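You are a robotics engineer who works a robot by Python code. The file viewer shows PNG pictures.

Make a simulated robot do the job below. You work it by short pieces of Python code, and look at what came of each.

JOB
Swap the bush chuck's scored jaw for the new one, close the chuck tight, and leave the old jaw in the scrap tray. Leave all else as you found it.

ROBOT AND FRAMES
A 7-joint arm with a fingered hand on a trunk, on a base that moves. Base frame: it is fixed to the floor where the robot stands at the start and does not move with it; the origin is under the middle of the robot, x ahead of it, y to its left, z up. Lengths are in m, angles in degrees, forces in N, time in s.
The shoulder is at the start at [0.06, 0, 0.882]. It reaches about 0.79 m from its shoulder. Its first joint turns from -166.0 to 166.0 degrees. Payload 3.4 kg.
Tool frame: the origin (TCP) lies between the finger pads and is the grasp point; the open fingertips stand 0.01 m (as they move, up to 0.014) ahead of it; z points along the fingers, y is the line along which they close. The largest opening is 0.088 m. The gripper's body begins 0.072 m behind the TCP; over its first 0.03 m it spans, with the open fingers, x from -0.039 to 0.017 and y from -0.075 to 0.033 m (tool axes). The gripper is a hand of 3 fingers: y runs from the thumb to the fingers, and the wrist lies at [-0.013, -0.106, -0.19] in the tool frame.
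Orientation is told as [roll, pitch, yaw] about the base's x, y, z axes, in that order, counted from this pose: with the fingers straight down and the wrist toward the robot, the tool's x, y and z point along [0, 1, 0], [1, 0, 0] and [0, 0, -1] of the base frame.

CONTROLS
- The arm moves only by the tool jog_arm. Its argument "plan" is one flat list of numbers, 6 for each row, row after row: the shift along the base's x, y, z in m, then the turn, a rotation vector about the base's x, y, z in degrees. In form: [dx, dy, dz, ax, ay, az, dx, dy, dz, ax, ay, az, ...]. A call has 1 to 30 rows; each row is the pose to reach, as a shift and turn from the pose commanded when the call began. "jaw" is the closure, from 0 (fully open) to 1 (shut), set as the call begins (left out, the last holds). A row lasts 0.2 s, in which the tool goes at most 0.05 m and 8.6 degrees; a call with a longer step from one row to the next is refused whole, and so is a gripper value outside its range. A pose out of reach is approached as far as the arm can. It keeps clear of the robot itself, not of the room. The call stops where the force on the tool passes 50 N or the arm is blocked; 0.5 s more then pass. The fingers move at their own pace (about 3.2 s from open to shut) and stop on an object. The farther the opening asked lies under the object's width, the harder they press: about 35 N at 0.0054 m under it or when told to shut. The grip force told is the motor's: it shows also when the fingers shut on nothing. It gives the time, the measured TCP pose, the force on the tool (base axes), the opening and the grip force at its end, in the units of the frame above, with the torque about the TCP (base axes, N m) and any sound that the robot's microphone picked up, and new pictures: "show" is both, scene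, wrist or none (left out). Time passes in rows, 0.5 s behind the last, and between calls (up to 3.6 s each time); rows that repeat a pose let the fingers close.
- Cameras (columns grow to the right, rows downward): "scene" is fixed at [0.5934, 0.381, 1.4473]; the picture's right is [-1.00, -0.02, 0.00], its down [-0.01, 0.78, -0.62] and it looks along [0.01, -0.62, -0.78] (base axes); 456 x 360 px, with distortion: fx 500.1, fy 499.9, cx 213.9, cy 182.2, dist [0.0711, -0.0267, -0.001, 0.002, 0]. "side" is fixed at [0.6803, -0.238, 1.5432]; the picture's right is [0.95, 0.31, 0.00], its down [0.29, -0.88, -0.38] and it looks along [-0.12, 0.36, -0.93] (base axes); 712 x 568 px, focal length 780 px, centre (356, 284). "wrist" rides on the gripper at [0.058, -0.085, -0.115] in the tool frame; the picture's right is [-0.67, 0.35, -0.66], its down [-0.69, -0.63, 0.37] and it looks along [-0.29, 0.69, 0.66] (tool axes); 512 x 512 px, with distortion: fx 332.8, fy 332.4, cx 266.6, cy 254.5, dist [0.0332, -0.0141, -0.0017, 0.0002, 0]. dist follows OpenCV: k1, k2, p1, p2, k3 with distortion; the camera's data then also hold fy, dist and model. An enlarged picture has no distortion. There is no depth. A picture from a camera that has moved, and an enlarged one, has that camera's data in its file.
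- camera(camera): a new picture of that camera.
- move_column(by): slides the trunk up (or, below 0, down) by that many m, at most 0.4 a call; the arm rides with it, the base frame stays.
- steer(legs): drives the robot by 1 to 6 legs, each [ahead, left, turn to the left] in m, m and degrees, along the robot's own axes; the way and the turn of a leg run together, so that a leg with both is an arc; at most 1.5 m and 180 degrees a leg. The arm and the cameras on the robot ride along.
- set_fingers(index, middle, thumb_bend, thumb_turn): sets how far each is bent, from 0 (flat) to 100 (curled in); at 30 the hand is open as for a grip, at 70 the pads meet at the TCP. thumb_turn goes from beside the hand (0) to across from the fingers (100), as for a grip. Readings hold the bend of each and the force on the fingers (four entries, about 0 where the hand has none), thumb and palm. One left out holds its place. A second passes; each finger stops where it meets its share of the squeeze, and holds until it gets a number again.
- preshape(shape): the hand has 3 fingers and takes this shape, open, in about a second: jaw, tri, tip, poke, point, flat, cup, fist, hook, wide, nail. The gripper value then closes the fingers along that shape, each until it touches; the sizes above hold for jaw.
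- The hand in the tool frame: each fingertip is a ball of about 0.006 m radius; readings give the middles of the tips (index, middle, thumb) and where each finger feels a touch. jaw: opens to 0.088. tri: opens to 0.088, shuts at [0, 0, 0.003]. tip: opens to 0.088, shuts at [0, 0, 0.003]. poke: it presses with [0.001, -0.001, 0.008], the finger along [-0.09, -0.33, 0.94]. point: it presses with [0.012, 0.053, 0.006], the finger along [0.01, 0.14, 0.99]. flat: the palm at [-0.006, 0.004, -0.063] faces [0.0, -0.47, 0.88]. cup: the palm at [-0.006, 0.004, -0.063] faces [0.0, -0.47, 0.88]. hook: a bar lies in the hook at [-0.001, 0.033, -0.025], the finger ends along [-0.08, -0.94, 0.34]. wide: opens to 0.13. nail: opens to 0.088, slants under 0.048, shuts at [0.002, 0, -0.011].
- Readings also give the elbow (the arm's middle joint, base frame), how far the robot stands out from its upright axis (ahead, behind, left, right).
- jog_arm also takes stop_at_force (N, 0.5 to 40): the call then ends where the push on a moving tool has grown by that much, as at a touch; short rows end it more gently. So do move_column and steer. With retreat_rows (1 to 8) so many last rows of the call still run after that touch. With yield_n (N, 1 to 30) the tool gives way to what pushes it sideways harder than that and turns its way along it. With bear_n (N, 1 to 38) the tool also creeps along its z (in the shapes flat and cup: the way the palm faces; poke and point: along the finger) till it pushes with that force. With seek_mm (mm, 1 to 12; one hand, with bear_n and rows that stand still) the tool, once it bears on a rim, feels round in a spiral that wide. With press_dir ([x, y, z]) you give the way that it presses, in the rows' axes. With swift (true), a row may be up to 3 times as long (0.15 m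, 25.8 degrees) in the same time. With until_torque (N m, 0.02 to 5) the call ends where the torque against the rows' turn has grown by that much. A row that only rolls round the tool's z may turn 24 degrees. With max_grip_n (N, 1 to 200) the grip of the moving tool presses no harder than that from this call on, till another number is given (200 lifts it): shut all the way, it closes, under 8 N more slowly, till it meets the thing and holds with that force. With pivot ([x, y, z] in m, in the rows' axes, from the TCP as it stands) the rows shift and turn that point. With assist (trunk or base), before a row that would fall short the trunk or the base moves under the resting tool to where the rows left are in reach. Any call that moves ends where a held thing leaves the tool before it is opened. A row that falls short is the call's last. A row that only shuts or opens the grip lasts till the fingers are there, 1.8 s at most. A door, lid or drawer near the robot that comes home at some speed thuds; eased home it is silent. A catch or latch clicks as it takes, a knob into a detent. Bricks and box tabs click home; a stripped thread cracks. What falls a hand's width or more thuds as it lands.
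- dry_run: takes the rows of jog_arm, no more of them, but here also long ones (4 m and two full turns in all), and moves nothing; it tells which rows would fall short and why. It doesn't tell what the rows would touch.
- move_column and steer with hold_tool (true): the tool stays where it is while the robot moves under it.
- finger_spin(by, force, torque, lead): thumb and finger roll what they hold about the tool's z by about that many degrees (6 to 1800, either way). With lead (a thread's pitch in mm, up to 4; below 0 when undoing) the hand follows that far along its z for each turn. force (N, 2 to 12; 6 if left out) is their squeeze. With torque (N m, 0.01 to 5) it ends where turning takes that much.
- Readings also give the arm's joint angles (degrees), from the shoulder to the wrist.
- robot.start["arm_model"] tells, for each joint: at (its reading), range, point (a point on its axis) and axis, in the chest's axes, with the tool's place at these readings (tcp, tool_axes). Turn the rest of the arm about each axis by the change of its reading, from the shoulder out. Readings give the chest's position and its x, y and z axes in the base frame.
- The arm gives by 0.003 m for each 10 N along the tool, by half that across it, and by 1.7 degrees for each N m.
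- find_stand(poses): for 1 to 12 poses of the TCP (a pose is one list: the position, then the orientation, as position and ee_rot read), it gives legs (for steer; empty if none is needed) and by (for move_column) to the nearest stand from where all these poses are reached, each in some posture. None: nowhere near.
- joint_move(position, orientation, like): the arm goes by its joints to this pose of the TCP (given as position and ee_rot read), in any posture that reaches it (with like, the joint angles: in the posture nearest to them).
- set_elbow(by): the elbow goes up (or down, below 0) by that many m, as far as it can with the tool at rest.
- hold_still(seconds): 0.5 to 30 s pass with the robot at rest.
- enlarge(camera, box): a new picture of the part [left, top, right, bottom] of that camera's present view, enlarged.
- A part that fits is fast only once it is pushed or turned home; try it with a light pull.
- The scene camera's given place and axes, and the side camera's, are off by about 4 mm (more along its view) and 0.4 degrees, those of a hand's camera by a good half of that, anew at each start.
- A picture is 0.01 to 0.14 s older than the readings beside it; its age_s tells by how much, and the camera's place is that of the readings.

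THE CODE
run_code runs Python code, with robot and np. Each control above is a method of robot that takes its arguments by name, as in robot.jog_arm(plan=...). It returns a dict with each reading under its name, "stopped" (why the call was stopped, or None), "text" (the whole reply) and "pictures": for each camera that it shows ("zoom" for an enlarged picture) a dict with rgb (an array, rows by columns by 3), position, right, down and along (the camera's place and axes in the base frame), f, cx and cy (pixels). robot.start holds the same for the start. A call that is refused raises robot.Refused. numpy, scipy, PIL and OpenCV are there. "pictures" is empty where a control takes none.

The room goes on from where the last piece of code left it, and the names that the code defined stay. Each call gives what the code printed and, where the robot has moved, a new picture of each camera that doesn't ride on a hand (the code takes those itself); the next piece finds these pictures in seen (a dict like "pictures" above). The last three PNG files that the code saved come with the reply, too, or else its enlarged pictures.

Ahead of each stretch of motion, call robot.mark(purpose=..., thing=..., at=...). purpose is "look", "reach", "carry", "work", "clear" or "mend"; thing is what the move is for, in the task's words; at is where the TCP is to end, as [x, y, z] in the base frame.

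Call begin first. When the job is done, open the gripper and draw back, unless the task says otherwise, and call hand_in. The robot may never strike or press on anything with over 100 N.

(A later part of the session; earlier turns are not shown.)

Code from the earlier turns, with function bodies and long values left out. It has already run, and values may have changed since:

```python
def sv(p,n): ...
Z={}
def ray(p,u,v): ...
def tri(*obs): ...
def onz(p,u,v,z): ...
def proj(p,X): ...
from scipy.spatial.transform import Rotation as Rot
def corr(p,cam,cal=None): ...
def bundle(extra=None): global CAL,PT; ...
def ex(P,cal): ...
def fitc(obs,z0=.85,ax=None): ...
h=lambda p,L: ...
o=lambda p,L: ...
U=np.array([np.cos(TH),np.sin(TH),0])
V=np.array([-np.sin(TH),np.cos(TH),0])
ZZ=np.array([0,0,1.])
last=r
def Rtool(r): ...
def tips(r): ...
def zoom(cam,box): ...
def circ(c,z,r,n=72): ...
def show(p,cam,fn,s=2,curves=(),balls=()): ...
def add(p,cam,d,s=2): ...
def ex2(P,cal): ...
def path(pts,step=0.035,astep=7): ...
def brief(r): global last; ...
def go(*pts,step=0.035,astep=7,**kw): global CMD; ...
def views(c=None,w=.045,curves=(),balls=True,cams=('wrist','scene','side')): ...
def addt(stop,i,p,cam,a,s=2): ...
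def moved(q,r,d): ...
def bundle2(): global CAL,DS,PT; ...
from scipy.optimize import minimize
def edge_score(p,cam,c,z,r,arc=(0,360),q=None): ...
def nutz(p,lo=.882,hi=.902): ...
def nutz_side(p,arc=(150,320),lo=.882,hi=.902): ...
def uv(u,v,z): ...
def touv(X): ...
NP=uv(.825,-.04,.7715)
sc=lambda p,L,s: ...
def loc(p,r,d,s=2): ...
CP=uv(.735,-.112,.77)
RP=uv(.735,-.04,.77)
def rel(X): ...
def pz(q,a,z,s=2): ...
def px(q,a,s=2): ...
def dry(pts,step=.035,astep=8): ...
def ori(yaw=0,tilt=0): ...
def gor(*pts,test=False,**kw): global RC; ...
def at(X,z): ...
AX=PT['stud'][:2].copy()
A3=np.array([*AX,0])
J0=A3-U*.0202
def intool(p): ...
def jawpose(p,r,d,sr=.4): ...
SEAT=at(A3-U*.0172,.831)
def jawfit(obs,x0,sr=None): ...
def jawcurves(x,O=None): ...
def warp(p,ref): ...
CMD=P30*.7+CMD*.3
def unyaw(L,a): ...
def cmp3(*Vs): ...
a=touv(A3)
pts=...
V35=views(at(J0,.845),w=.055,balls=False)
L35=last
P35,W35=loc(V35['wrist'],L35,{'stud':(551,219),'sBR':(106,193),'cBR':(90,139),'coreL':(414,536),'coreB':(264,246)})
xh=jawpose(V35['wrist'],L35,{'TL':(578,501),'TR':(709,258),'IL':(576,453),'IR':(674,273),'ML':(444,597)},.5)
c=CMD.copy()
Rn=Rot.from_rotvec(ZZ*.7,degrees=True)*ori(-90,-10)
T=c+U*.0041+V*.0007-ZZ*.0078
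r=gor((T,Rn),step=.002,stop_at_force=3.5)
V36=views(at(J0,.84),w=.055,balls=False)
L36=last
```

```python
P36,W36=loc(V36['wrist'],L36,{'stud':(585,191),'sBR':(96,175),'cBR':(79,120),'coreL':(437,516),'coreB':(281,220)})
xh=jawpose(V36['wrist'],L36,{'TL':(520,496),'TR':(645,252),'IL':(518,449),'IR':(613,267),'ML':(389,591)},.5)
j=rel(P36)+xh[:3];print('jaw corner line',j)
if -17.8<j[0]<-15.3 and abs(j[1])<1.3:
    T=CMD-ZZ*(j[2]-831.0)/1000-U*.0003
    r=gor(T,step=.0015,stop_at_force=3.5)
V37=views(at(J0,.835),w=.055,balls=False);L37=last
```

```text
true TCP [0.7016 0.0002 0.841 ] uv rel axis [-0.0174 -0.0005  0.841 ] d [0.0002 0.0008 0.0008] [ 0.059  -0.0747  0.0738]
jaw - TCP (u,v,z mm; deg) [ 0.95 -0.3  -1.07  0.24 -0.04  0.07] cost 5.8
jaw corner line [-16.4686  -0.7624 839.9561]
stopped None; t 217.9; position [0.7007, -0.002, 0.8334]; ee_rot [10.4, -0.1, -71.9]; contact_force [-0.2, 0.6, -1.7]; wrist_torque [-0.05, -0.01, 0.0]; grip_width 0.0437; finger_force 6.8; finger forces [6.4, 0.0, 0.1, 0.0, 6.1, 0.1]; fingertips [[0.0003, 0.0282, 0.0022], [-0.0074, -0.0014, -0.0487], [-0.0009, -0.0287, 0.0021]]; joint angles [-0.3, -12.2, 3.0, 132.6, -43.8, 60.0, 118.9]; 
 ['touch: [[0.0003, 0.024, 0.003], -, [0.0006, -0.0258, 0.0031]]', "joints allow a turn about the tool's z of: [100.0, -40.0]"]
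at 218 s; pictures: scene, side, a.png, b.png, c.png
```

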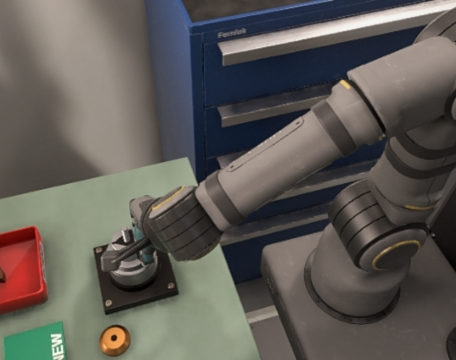

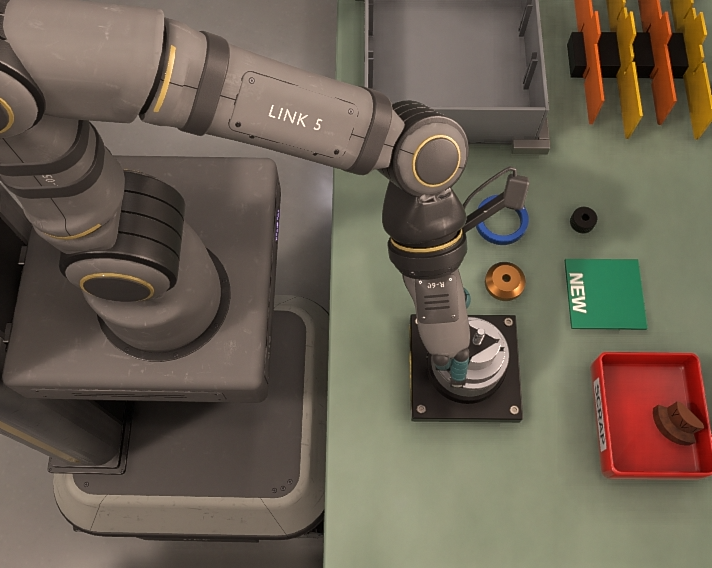

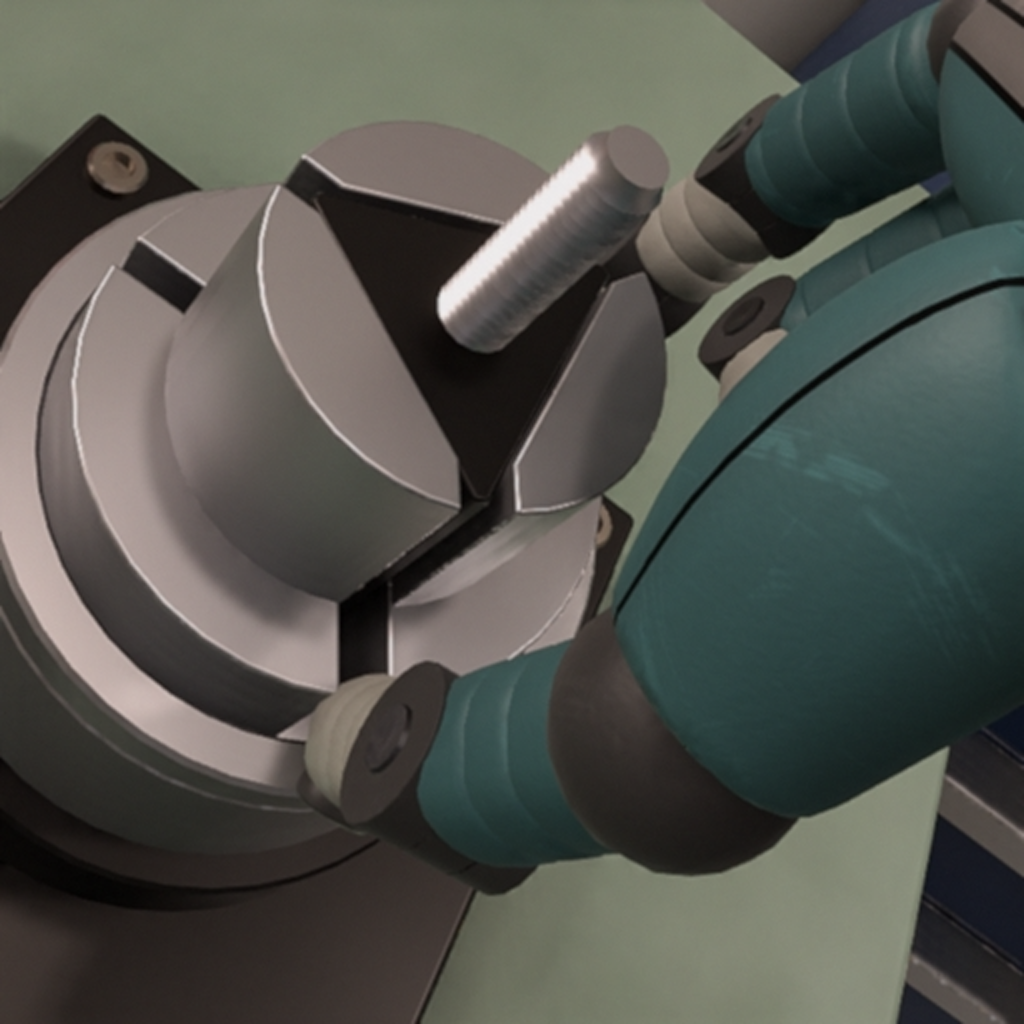

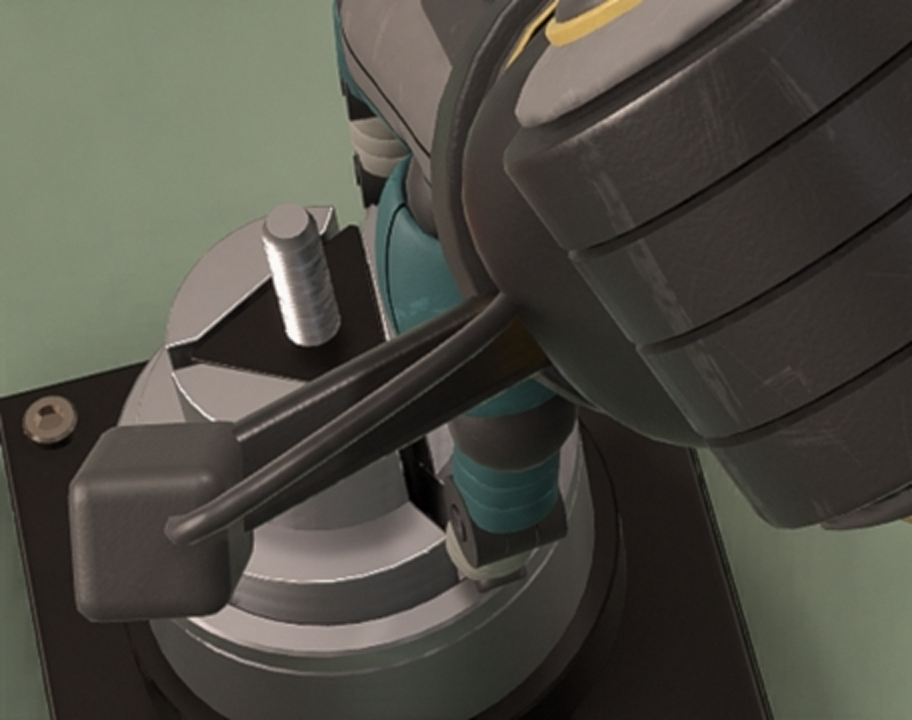

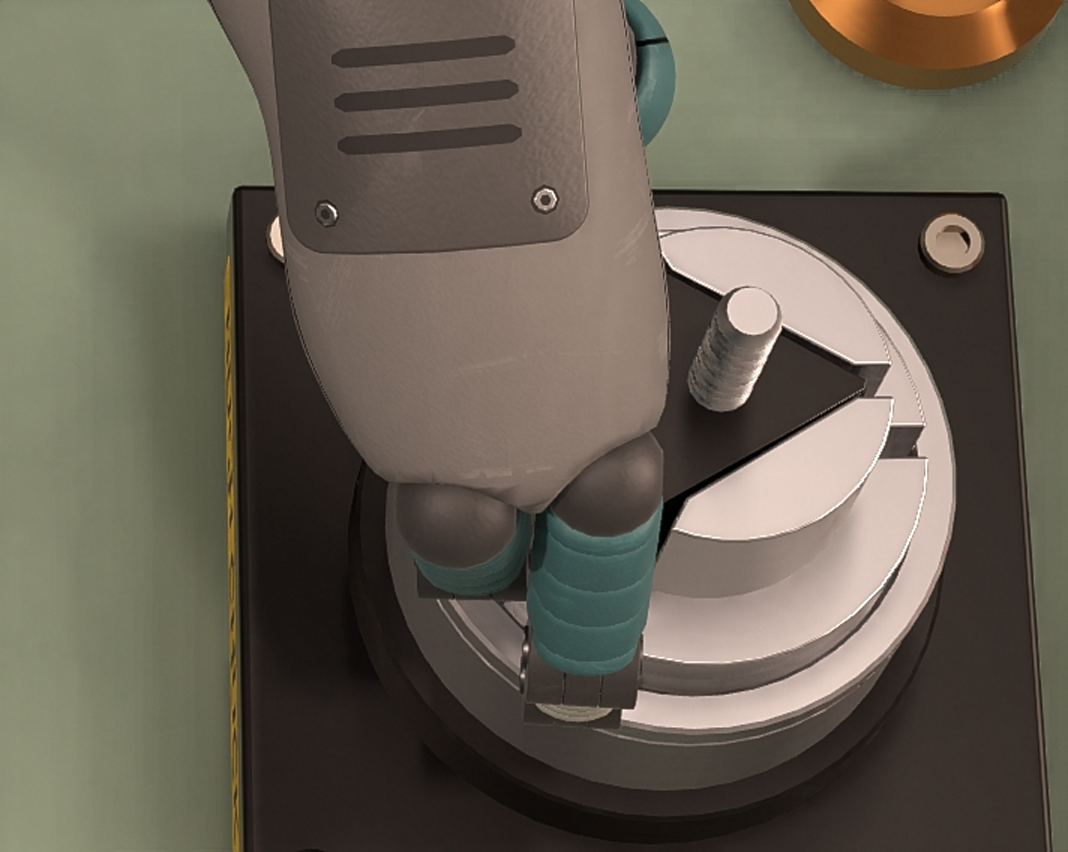

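```python
P37,W37=loc(V37['wrist'],L37,{'stud':(638,158),'sBR':(118,167),'cBR':(100,114),'coreL':(482,497),'coreB':(315,201)})
xh=jawpose(V37['wrist'],L37,{'TL':(519,512),'TR':(644,270),'IL':(516,465),'IR':(610,284),'ML':(391,605)},.5)
j=rel(P37)+xh[:3];print('jaw corner line',j)
T=CMD-ZZ*.0016+V*.0009
r=gor(T,step=.0007,stop_at_force=2.5);CMD=T.copy()
robot.mark(purpose='clear',thing="new jaw",at=[float(x) for x in at(T,.9)])
r=gor(T,jaw=0.33)
V38=views(at(J0,.835),w=.055,balls=False);L38=last
```

```text
true TCP [ 0.7021 -0.0006  0.8333] uv rel axis [-0.0172 -0.0014  0.8333] d [ 0.0014  0.0014 -0.0001] [ 0.0417 -0.0458 -0.0025]
jaw - TCP (u,v,z mm; deg) [ 1.51  0.07 -0.68  0.04  0.08  0.13] cost 6.2
jaw corner line [-15.6889  -1.3588 832.613 ]
stopped stopped in row 3: the force on the tool changed by as much as was asked; the commanded pose now lies on the row's line, as far along as the tool got; t 219.2; position [0.7005, -0.0003, 0.8318]; ee_rot [10.4, -0.1, -71.8]; contact_force [-1.0, -1.0, -0.7]; wrist_torque [-0.01, 0.0, 0.04]; grip_width 0.0437; finger_force 7.0; finger forces [6.3, 0.1, 0.0, 0.0, 6.7, 0.0]; fingertips [[0.0003, 0.0282, 0.0022], [-0.0074, -0.0014, -0.0487], [-0.0006, -0.0286, 0.0025]]; joint angles [-0.4, -12.1, 3.1, 132.6, -43.9, 60.0, 119.1]; 
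 ['touch: [[0.0004, 0.0244, 0.0032], -, [0.001, -0.0246, 0.0032]]', "joints allow a turn about the tool's z of: [100.0, -40.0]", "stopped in row 3: the force on the tool changed by as much as was asked; the commanded pose now lies on the row's line, as far along as the tool got"]
stopped None; t 220.5; position [0.7007, -0.0007, 0.8315]; ee_rot [10.4, -0.1, -71.9]; contact_force [0.1, -0.2, -0.7]; wrist_torque [0.01, -0.02, -0.03]; grip_width 0.0601; finger_force 0.1; finger forces [0.0, 0.1, 0.1, 0.0, 0.1, 0.0]; fingertips [[-0.0003, 0.0344, 0.0029], [-0.0075, -0.0031, -0.0427], [0.0, -0.0371, 0.0033]]; joint angles [-0.3, -12.1, 3.1, 132.6, -43.9, 59.9, 119.1]; 
 ['mean force: [-0.31, -0.21, 0.25]', "joints allow a turn about the tool's z of: [100.0, -40.0]"]
at 221 s; pictures: scene, side, a.png, b.png, c.png
```

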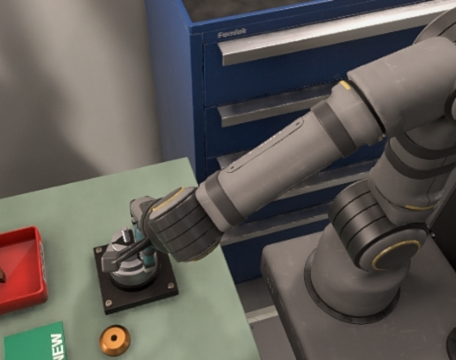

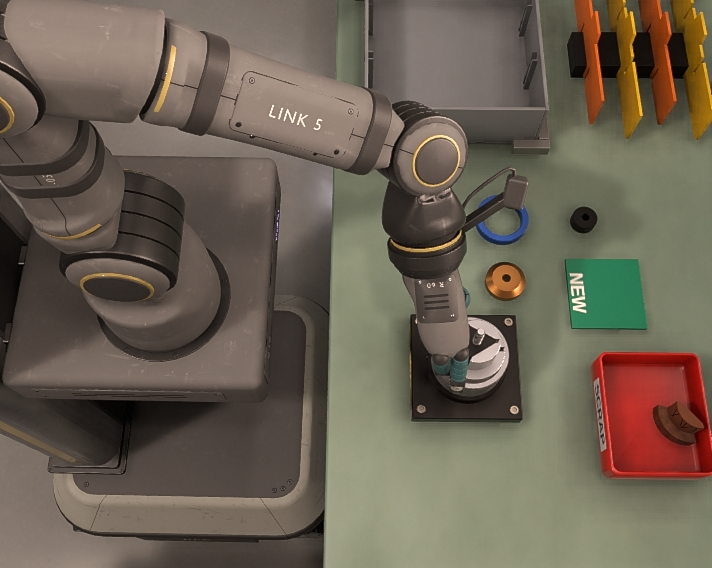

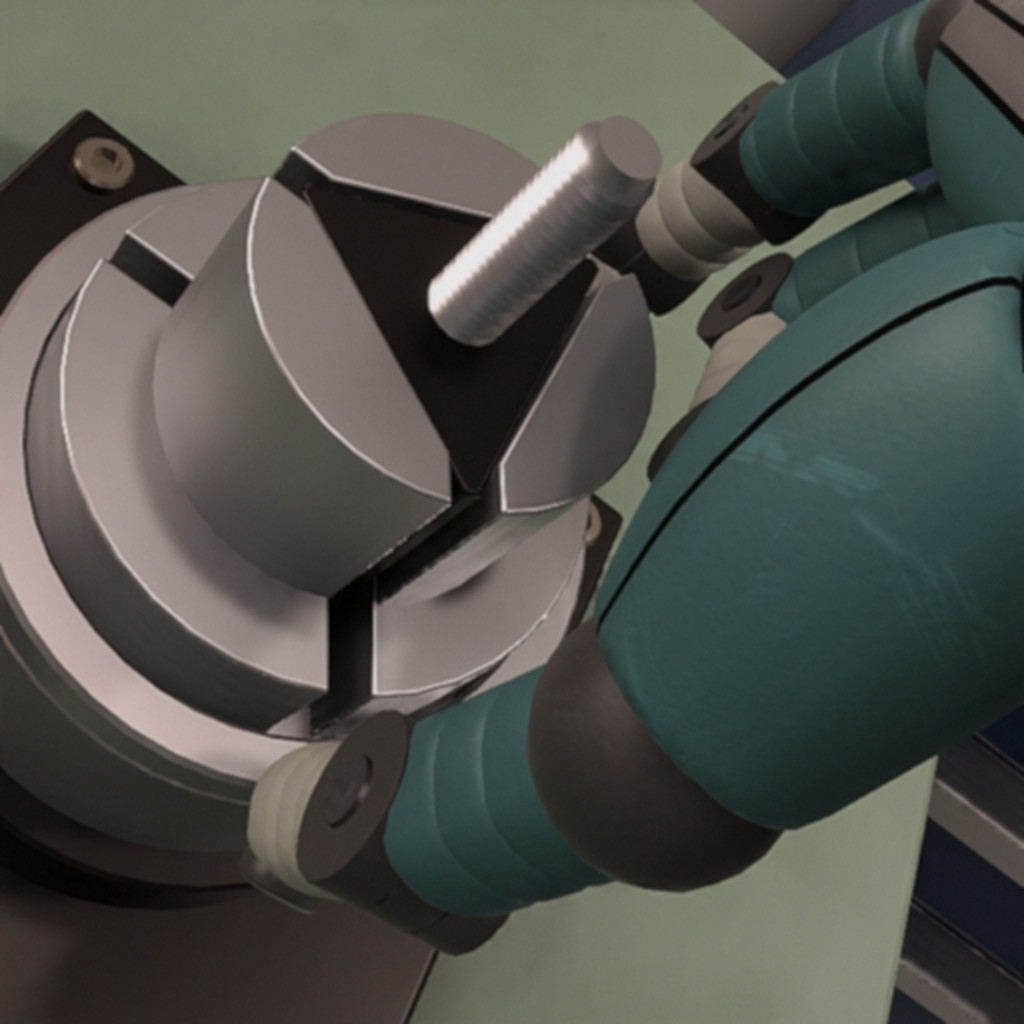

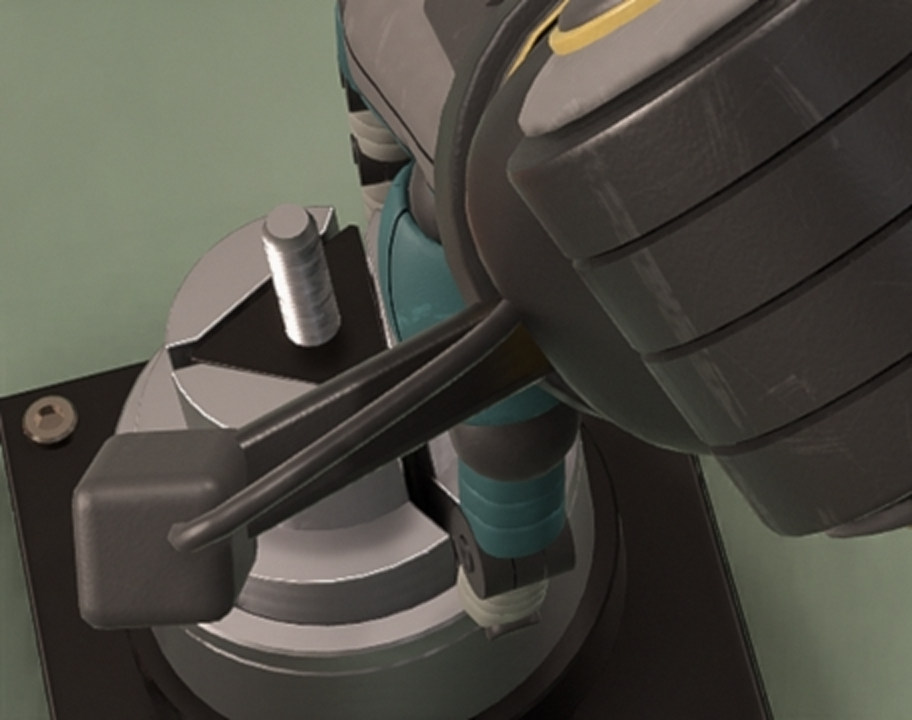

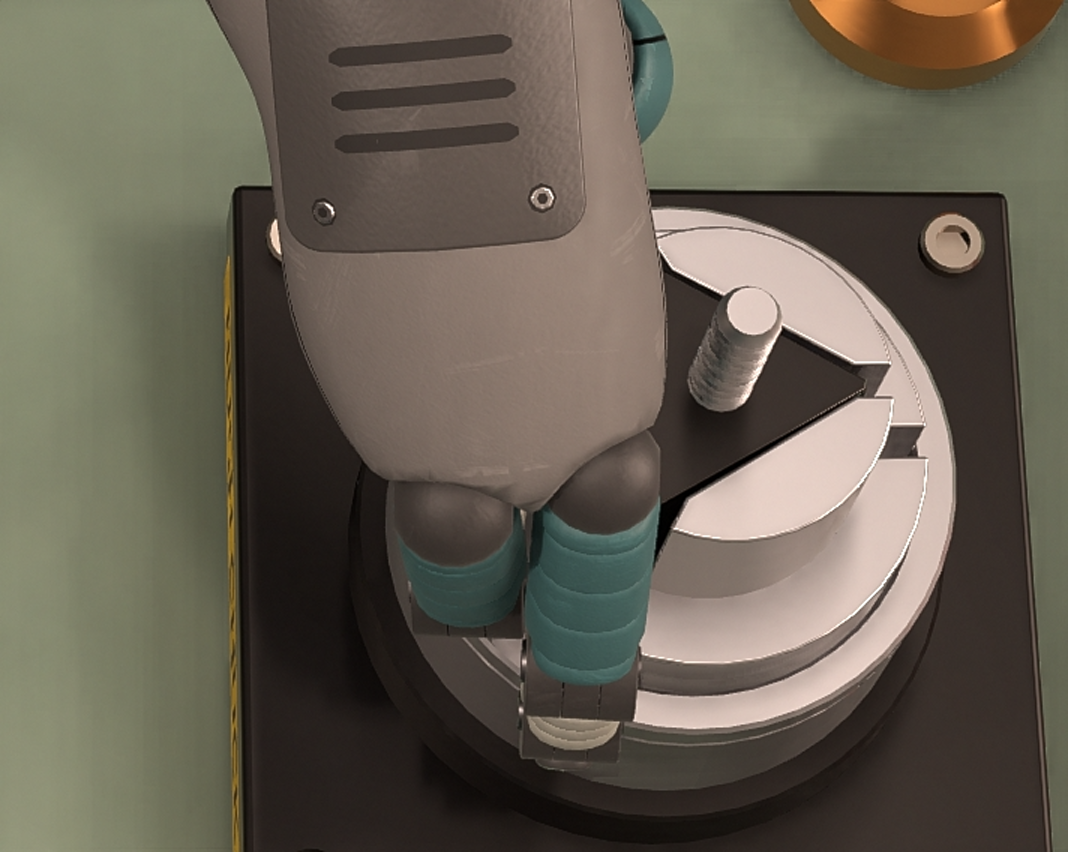

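```python
Z['s8']=zoom('side',[468,188,608,304]);S8=corr(Z['s8'],'side');TZ=.761
def fitxy(p,cam,c0,circs,q=None,rng=.004):
    best=None
    for dx in np.arange(-rng,rng+1e-6,.0005):
        for dy in np.arange(-rng,rng+1e-6,.0005):
            s=sum(edge_score(p,cam,c0[:2]+[dx,dy],z,rr,q=q) for z,rr in circs)
            if best is None or s>best[0]: best=(s,c0[:2]+[dx,dy])
    o=minimize(lambda c:-sum(edge_score(p,cam,best[1]+c/1000,z,rr,q=q) for z,rr in circs),[0,0],method='Nelder-Mead',options=dict(initial_simplex=[[0,0],[.3,0],[0,.3]],xatol=.02))
    return best[1]+o.x/1000
SD=corr(seen['side'],'side')
RG=fitxy(Z['s8'],'side',onz(SD,503,218,.772),[(.772,.0221)])
CG=fitxy(Z['s8'],'side',onz(SD,506.5,278,.7747),[(.7747,.0151),(.7747,.0047),(.7696,.0213)])
NG=fitxy(Z['s8'],'side',onz(SD,585,217,.774),[(.774,.0132),(.774,.0046)])
print(RG,CG,NG,RP,CP,NP)
show(Z['s8'],'side','a.png',2,[circ(RG,.772,.0221),circ(RG,.761,.0292),circ(CG,.7747,.0151),circ(CG,.761,.0213),circ(NG,.774,.0132),circ(NG,.761,.0135)]);
```

```text
[0.7126 0.1828] [0.7341 0.1128] [0.7988 0.2106] [0.7127 0.1841 0.77  ] [0.7345 0.1155 0.77  ] [0.7985 0.2113 0.7715]
at 221 s; pictures: a.png
```

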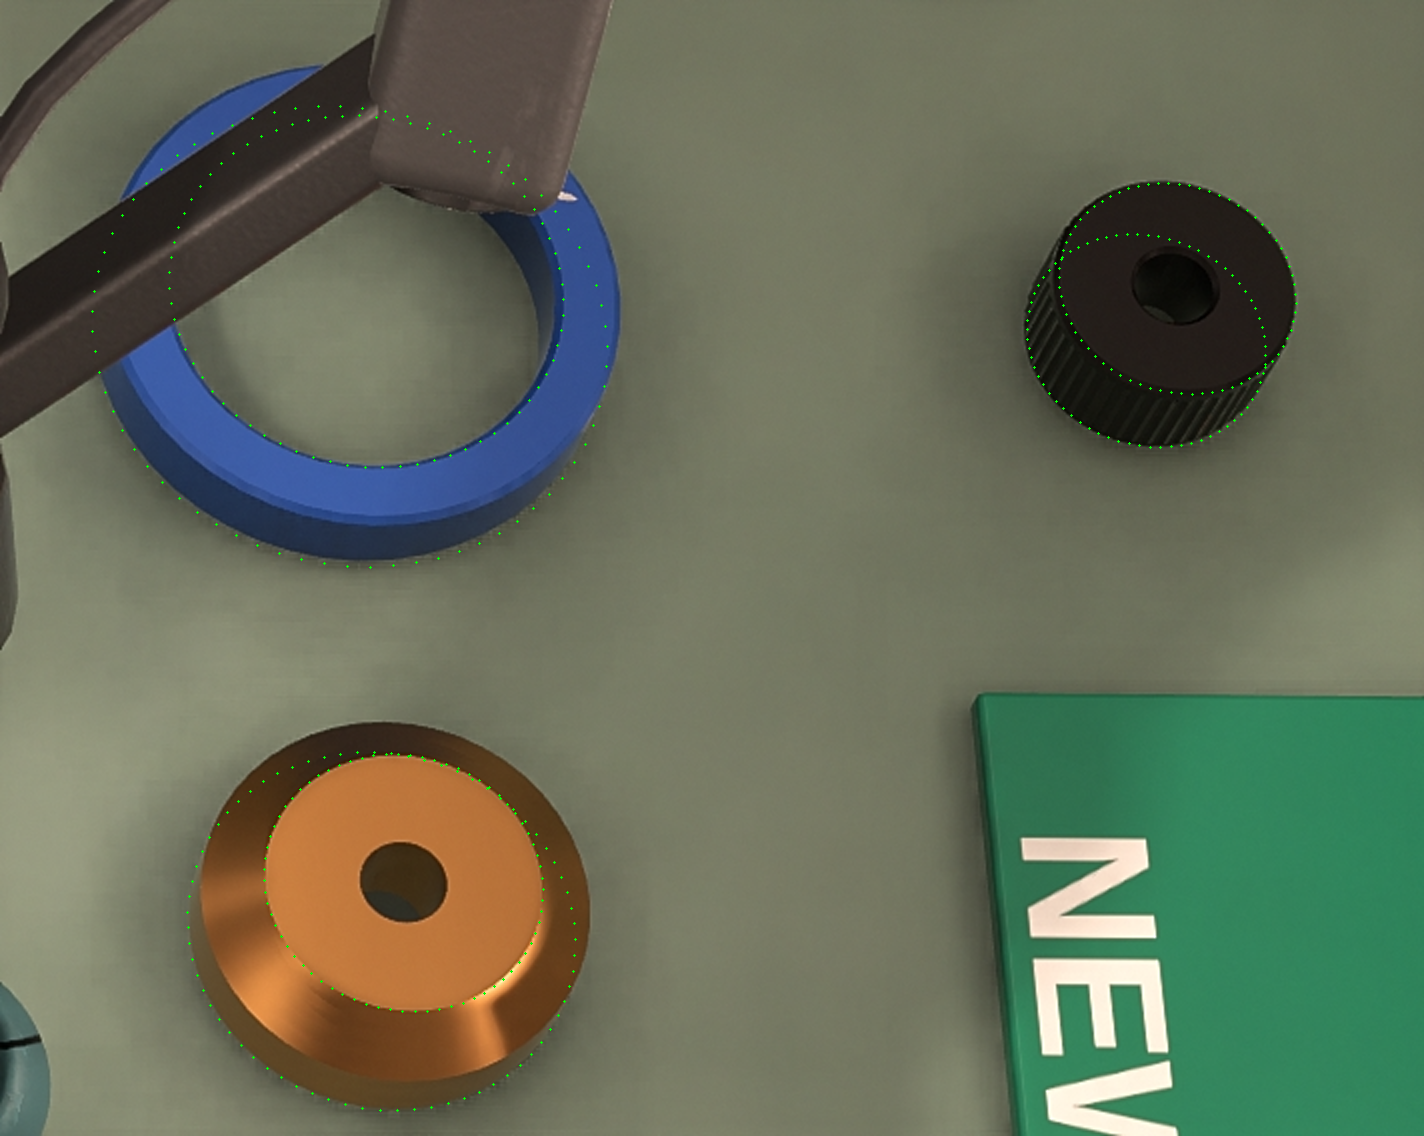

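```python
CMD=at(A3-U*.0175-V*.0005,.8318);c=CMD.copy()
RG=RG+V[:2]*.0004;GR=at(RG+V[:2]*.001,.7712)
robot.mark(purpose='reach',thing="bush chuck's ring",at=[float(x) for x in GR])
pts=[at(c-U*.001,.843),at(c-U*.004,.87),(at(c-U*.004+V*.005,.90),ori(-85,-8)),(at(c*.3+GR*.7,.90),ori(-25,-2)),(at(GR,.84),ori(0,0)),at(GR,.81)]
if gor(*pts,at(GR,.772),test=True,astep=8):
    r=gor(*pts,astep=8)
    r=robot.preshape(shape='jaw')
    r=gor(at(GR,.797),at(GR,.785),at(GR,.776),jaw=0.17)
    V39=views(at(RG,.772),w=.06,cams=('wrist','side'),curves=[circ(RG,.771,.0221),circ(RG,.761,.029)]);L39=last
    Z['s9']=zoom('side',[420,308,526,402]);show(Z['s9'],'side','c.png',2,[circ(AX,.8568,.0221)])
```

```text
18 every row is in reach
fingertips at the last pose, as now bent (base frame): [[0.744, 0.194, 0.769], [0.71, 0.176, 0.814], [0.676, 0.172, 0.769]]
stopped None; t 224.4; position [0.7099, 0.1838, 0.808]; ee_rot [0.3, -0.3, 17.4]; contact_force [-0.5, -0.6, -0.3]; wrist_torque [-0.01, 0.0, -0.01]; grip_width 0.0608; finger_force 0.0; finger forces [0.1, 0.0, 0.0, 0.1, 0.0, 0.0]; fingertips [[-0.0003, 0.0344, 0.0029], [-0.0069, -0.0022, -0.0404], [0.0, -0.0371, 0.0033]]; joint angles [-22.2, -6.9, -7.5, 131.2, -26.5, 21.2, 36.2]; 
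 ["joints allow a turn about the tool's z of: [180.0, 0.0]"]
stopped None; t 226.6; position [0.7131, 0.1814, 0.7755]; ee_rot [0.4, -0.2, 17.4]; contact_force [0.7, 0.6, -0.1]; wrist_torque [0.02, -0.03, 0.02]; grip_width 0.0749; finger_force 0.1; finger forces [0.1, 0.1, 0.0, 0.1, 0.0, 0.1]; fingertips [[0.0041, 0.0388, 0.0048], [-0.0089, 0.0416, 0.0043], [-0.001, -0.0432, 0.0026]]; joint angles [-20.0, -2.4, -5.7, 133.8, -35.0, 14.8, 45.5]; 
 ["joints allow a turn about the tool's z of: [0.0, 0.0]"]
at 227 s; pictures: scene, side, a.png, b.png, c.png
```

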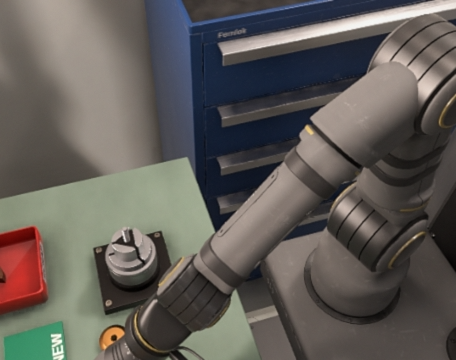

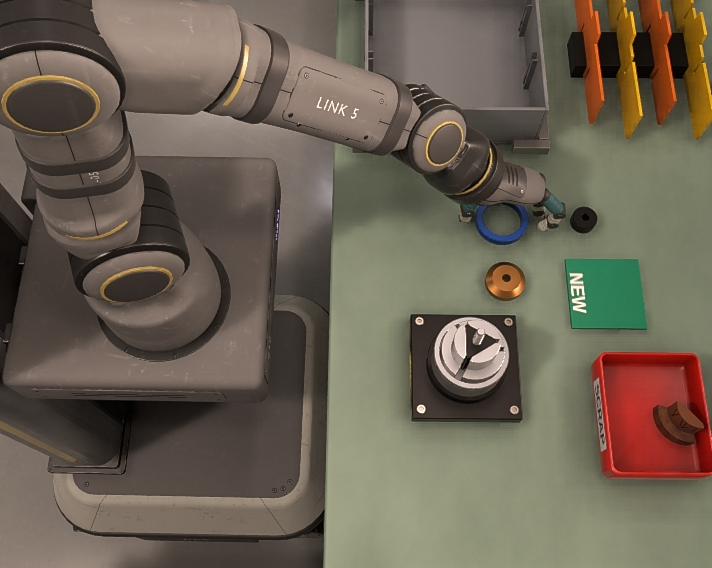

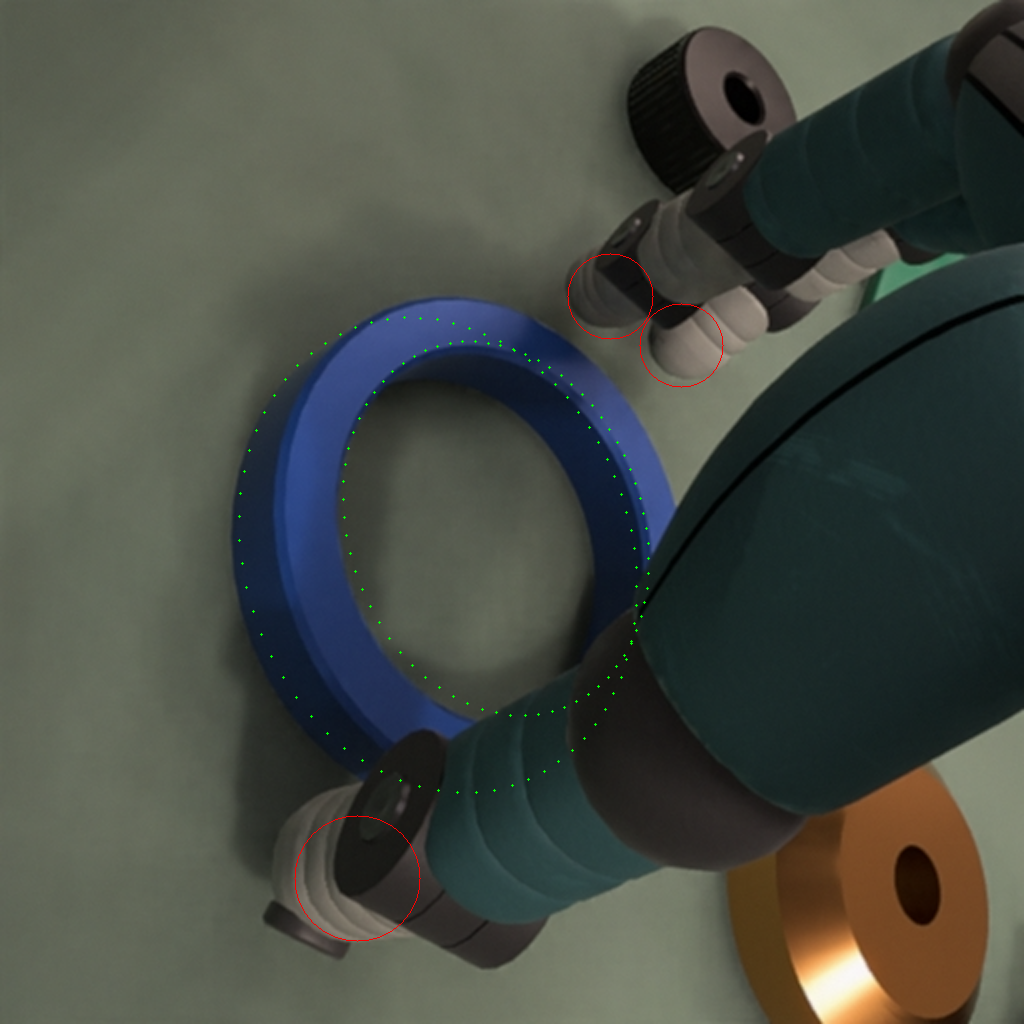

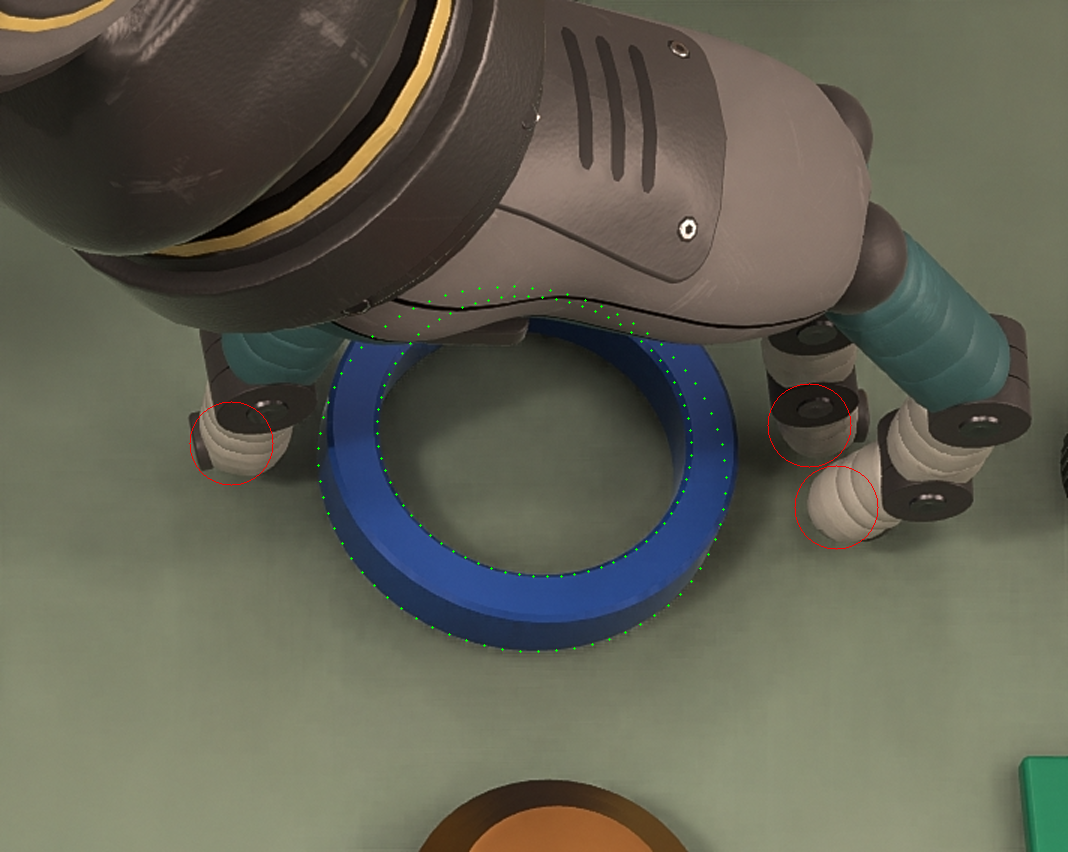

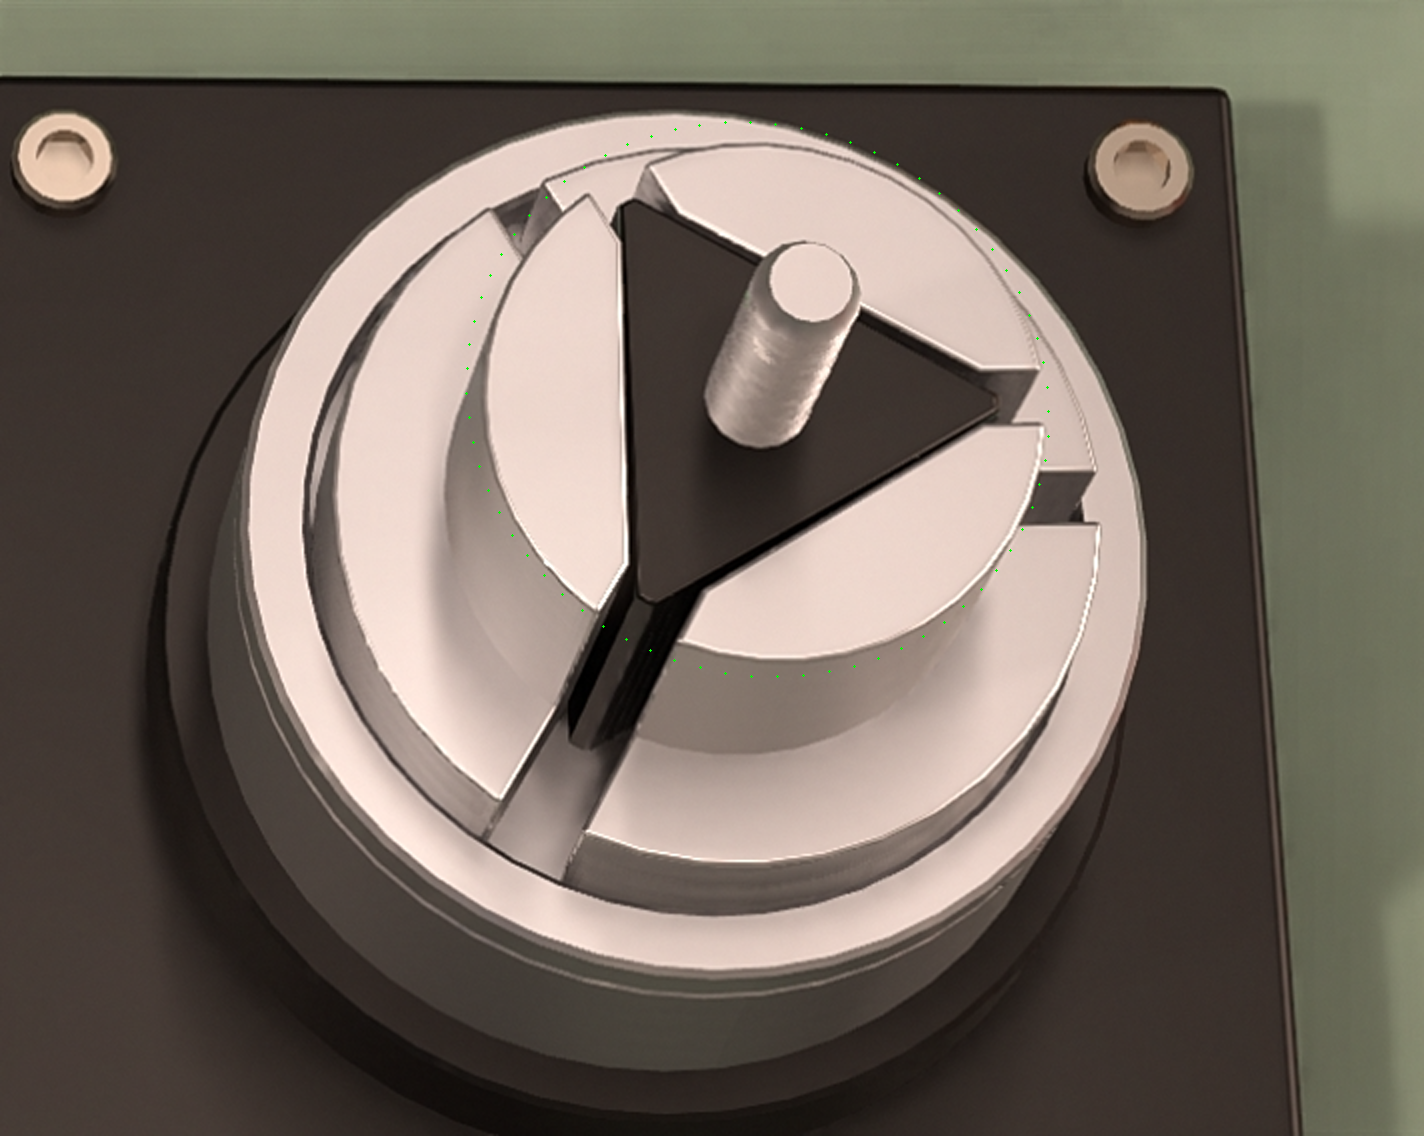

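```python
T=CMD-U*.0008+V*.002-ZZ*.0046
r=gor(CMD*.5+T*.5,T,jaw=0.28)
r=gor(*[T]*5,jaw=1,max_grip_n=9)
V40=views(at(RG,.772),w=.06,cams=('wrist','side'),balls=False,curves=[circ(RG,.771,.0221),circ(RG,.761,.029)]);L40=last
```

```text
stopped None; t 227.6; position [0.7102, 0.1841, 0.7711]; ee_rot [0.3, -0.2, 17.4]; contact_force [-0.5, 0.0, 0.1]; wrist_torque [0.0, -0.01, -0.02]; grip_width 0.0658; finger_force 1.3; finger forces [0.0, 0.0, 0.1, 0.0, 0.0, 0.0]; fingertips [[0.0047, 0.0401, 0.0035], [-0.0082, 0.038, 0.0036], [-0.0003, -0.0376, 0.0026]]; joint angles [-19.9, -1.8, -5.0, 134.1, -38.0, 14.3, 49.1]; 
 ["joints allow a turn about the tool's z of: [0.0, 0.0]"]
stopped None; t 229.7; position [0.7103, 0.1841, 0.771]; ee_rot [0.3, -0.2, 17.4]; contact_force [-0.6, -0.2, 0.3]; wrist_torque [-0.03, 0.02, 0.01]; grip_width 0.0514; finger_force 9.0; finger forces [4.5, 3.0, 0.0, 0.1, 7.9, 0.1]; fingertips [[0.0058, 0.032, 0.0033], [-0.0095, 0.0331, 0.0029], [-0.0002, -0.0313, 0.0031]]; joint angles [-19.9, -1.8, -5.0, 134.1, -38.0, 14.3, 49.0]; 
 ['mean force: [0.03, 0.02, -0.09]', 'touch: [[0.004, 0.0283, 0.0035], [-0.0079, 0.0299, 0.0034], [0.0005, -0.0282, 0.0033]]', "joints allow a turn about the tool's z of: [0.0, 0.0]"]
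at 230 s; pictures: scene, side, a.png, b.png
```

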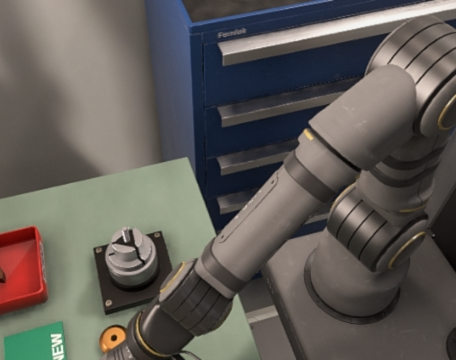

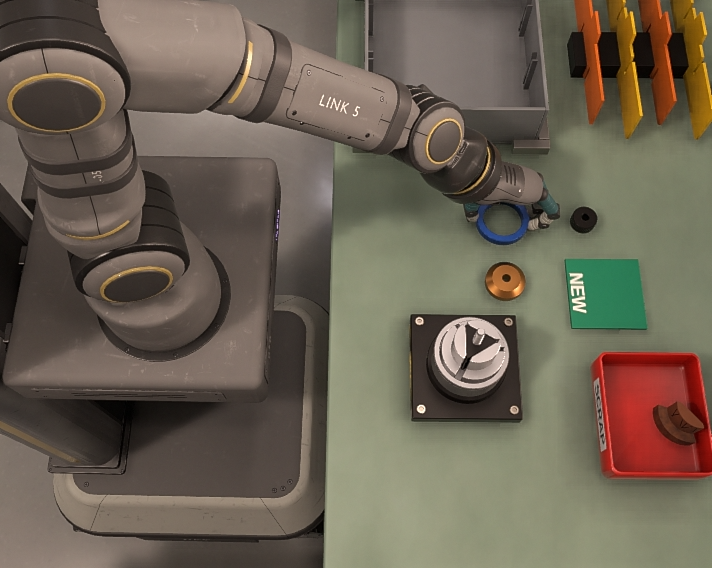

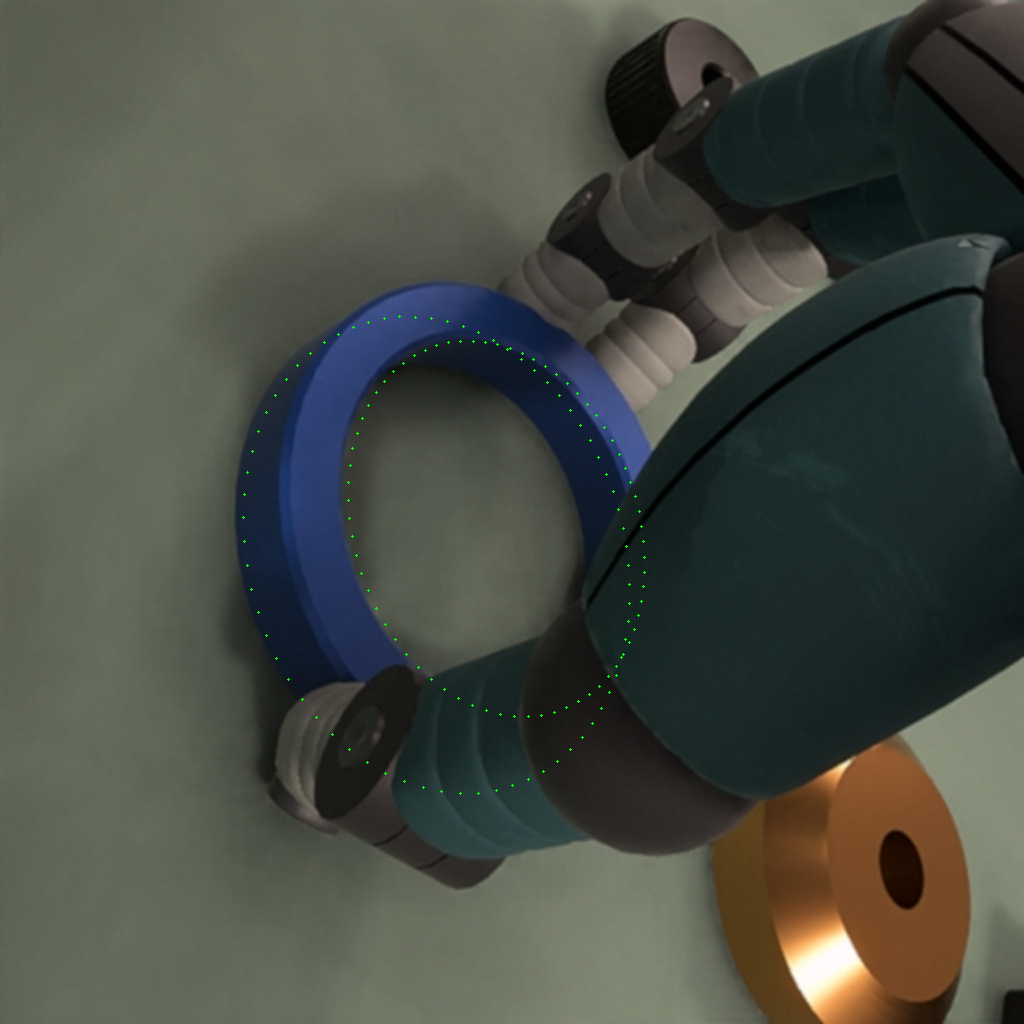

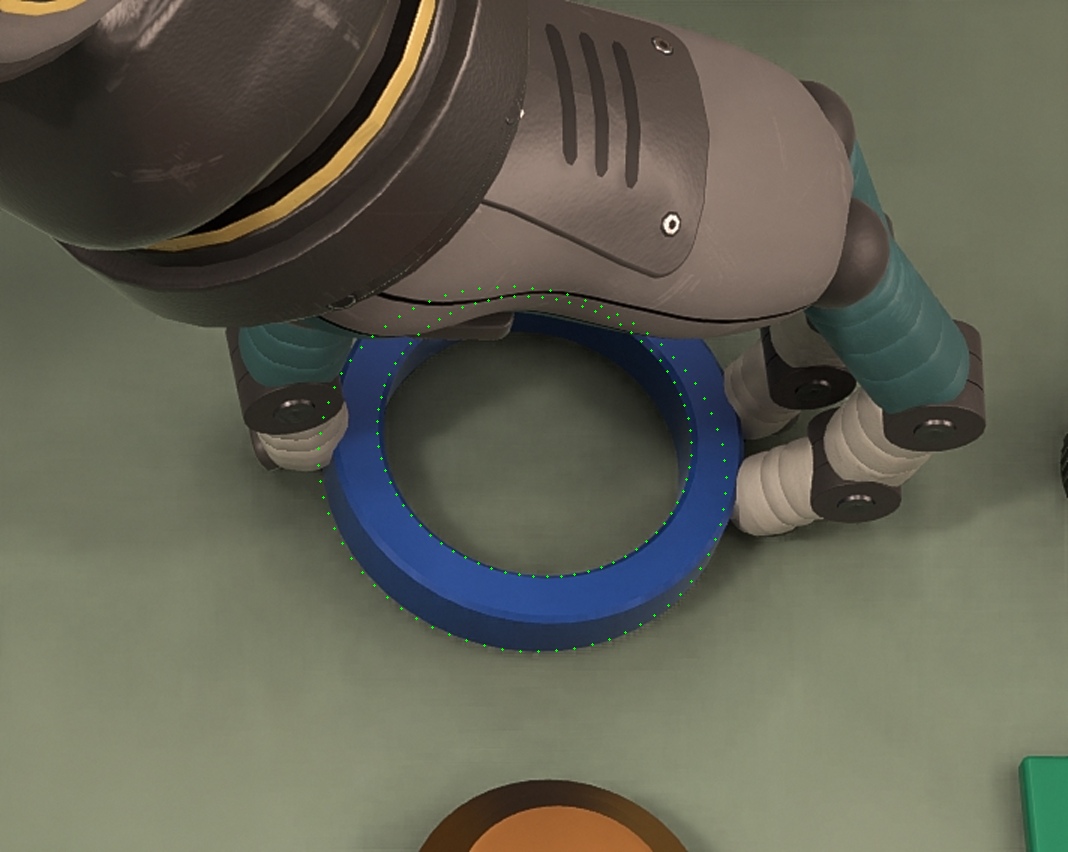

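```python
CMD=np.array([.7108,.1843,.7712]);c=CMD.copy()
G=A3-U*.0016+V*.001
robot.mark(purpose='carry',thing="bush chuck's ring",at=[float(x) for x in at(G,.841)])
r=gor(at(c,.777),at(c,.80),at(c*.95+G*.05,.85),at(c*.75+G*.25,.895),at(c*.4+G*.6,.91),at(G,.908),at(G,.895),at(G,.882),at(G,.871))
V41=views(at(A3,.865),w=.045,balls=False,curves=[circ(AX,.871,.0221),circ(AX,.861,.029)]);L41=last
```

```text
stopped None; t 233.1; position [0.7144, 0.0056, 0.8688]; ee_rot [0.1, -0.2, 17.6]; contact_force [-0.8, 0.7, -1.3]; wrist_torque [0.04, -0.01, 0.01]; grip_width 0.0513; finger_force 9.0; finger forces [4.6, 3.0, 0.0, 0.0, 7.9, 0.0]; fingertips [[0.0058, 0.032, 0.0033], [-0.01, 0.0319, 0.0029], [-0.0002, -0.0313, 0.0031]]; joint angles [-25.1, -28.7, -39.4, 131.9, -13.5, 35.0, -8.1]; 
 ['touch: [[0.0043, 0.0282, 0.0027], [-0.0081, 0.0287, 0.0033], [0.0004, -0.0281, 0.0026]]', "joints allow a turn about the tool's z of: [180.0, -180.0]"]
at 233 s; pictures: scene, side, a.png, b.png, c.png
```

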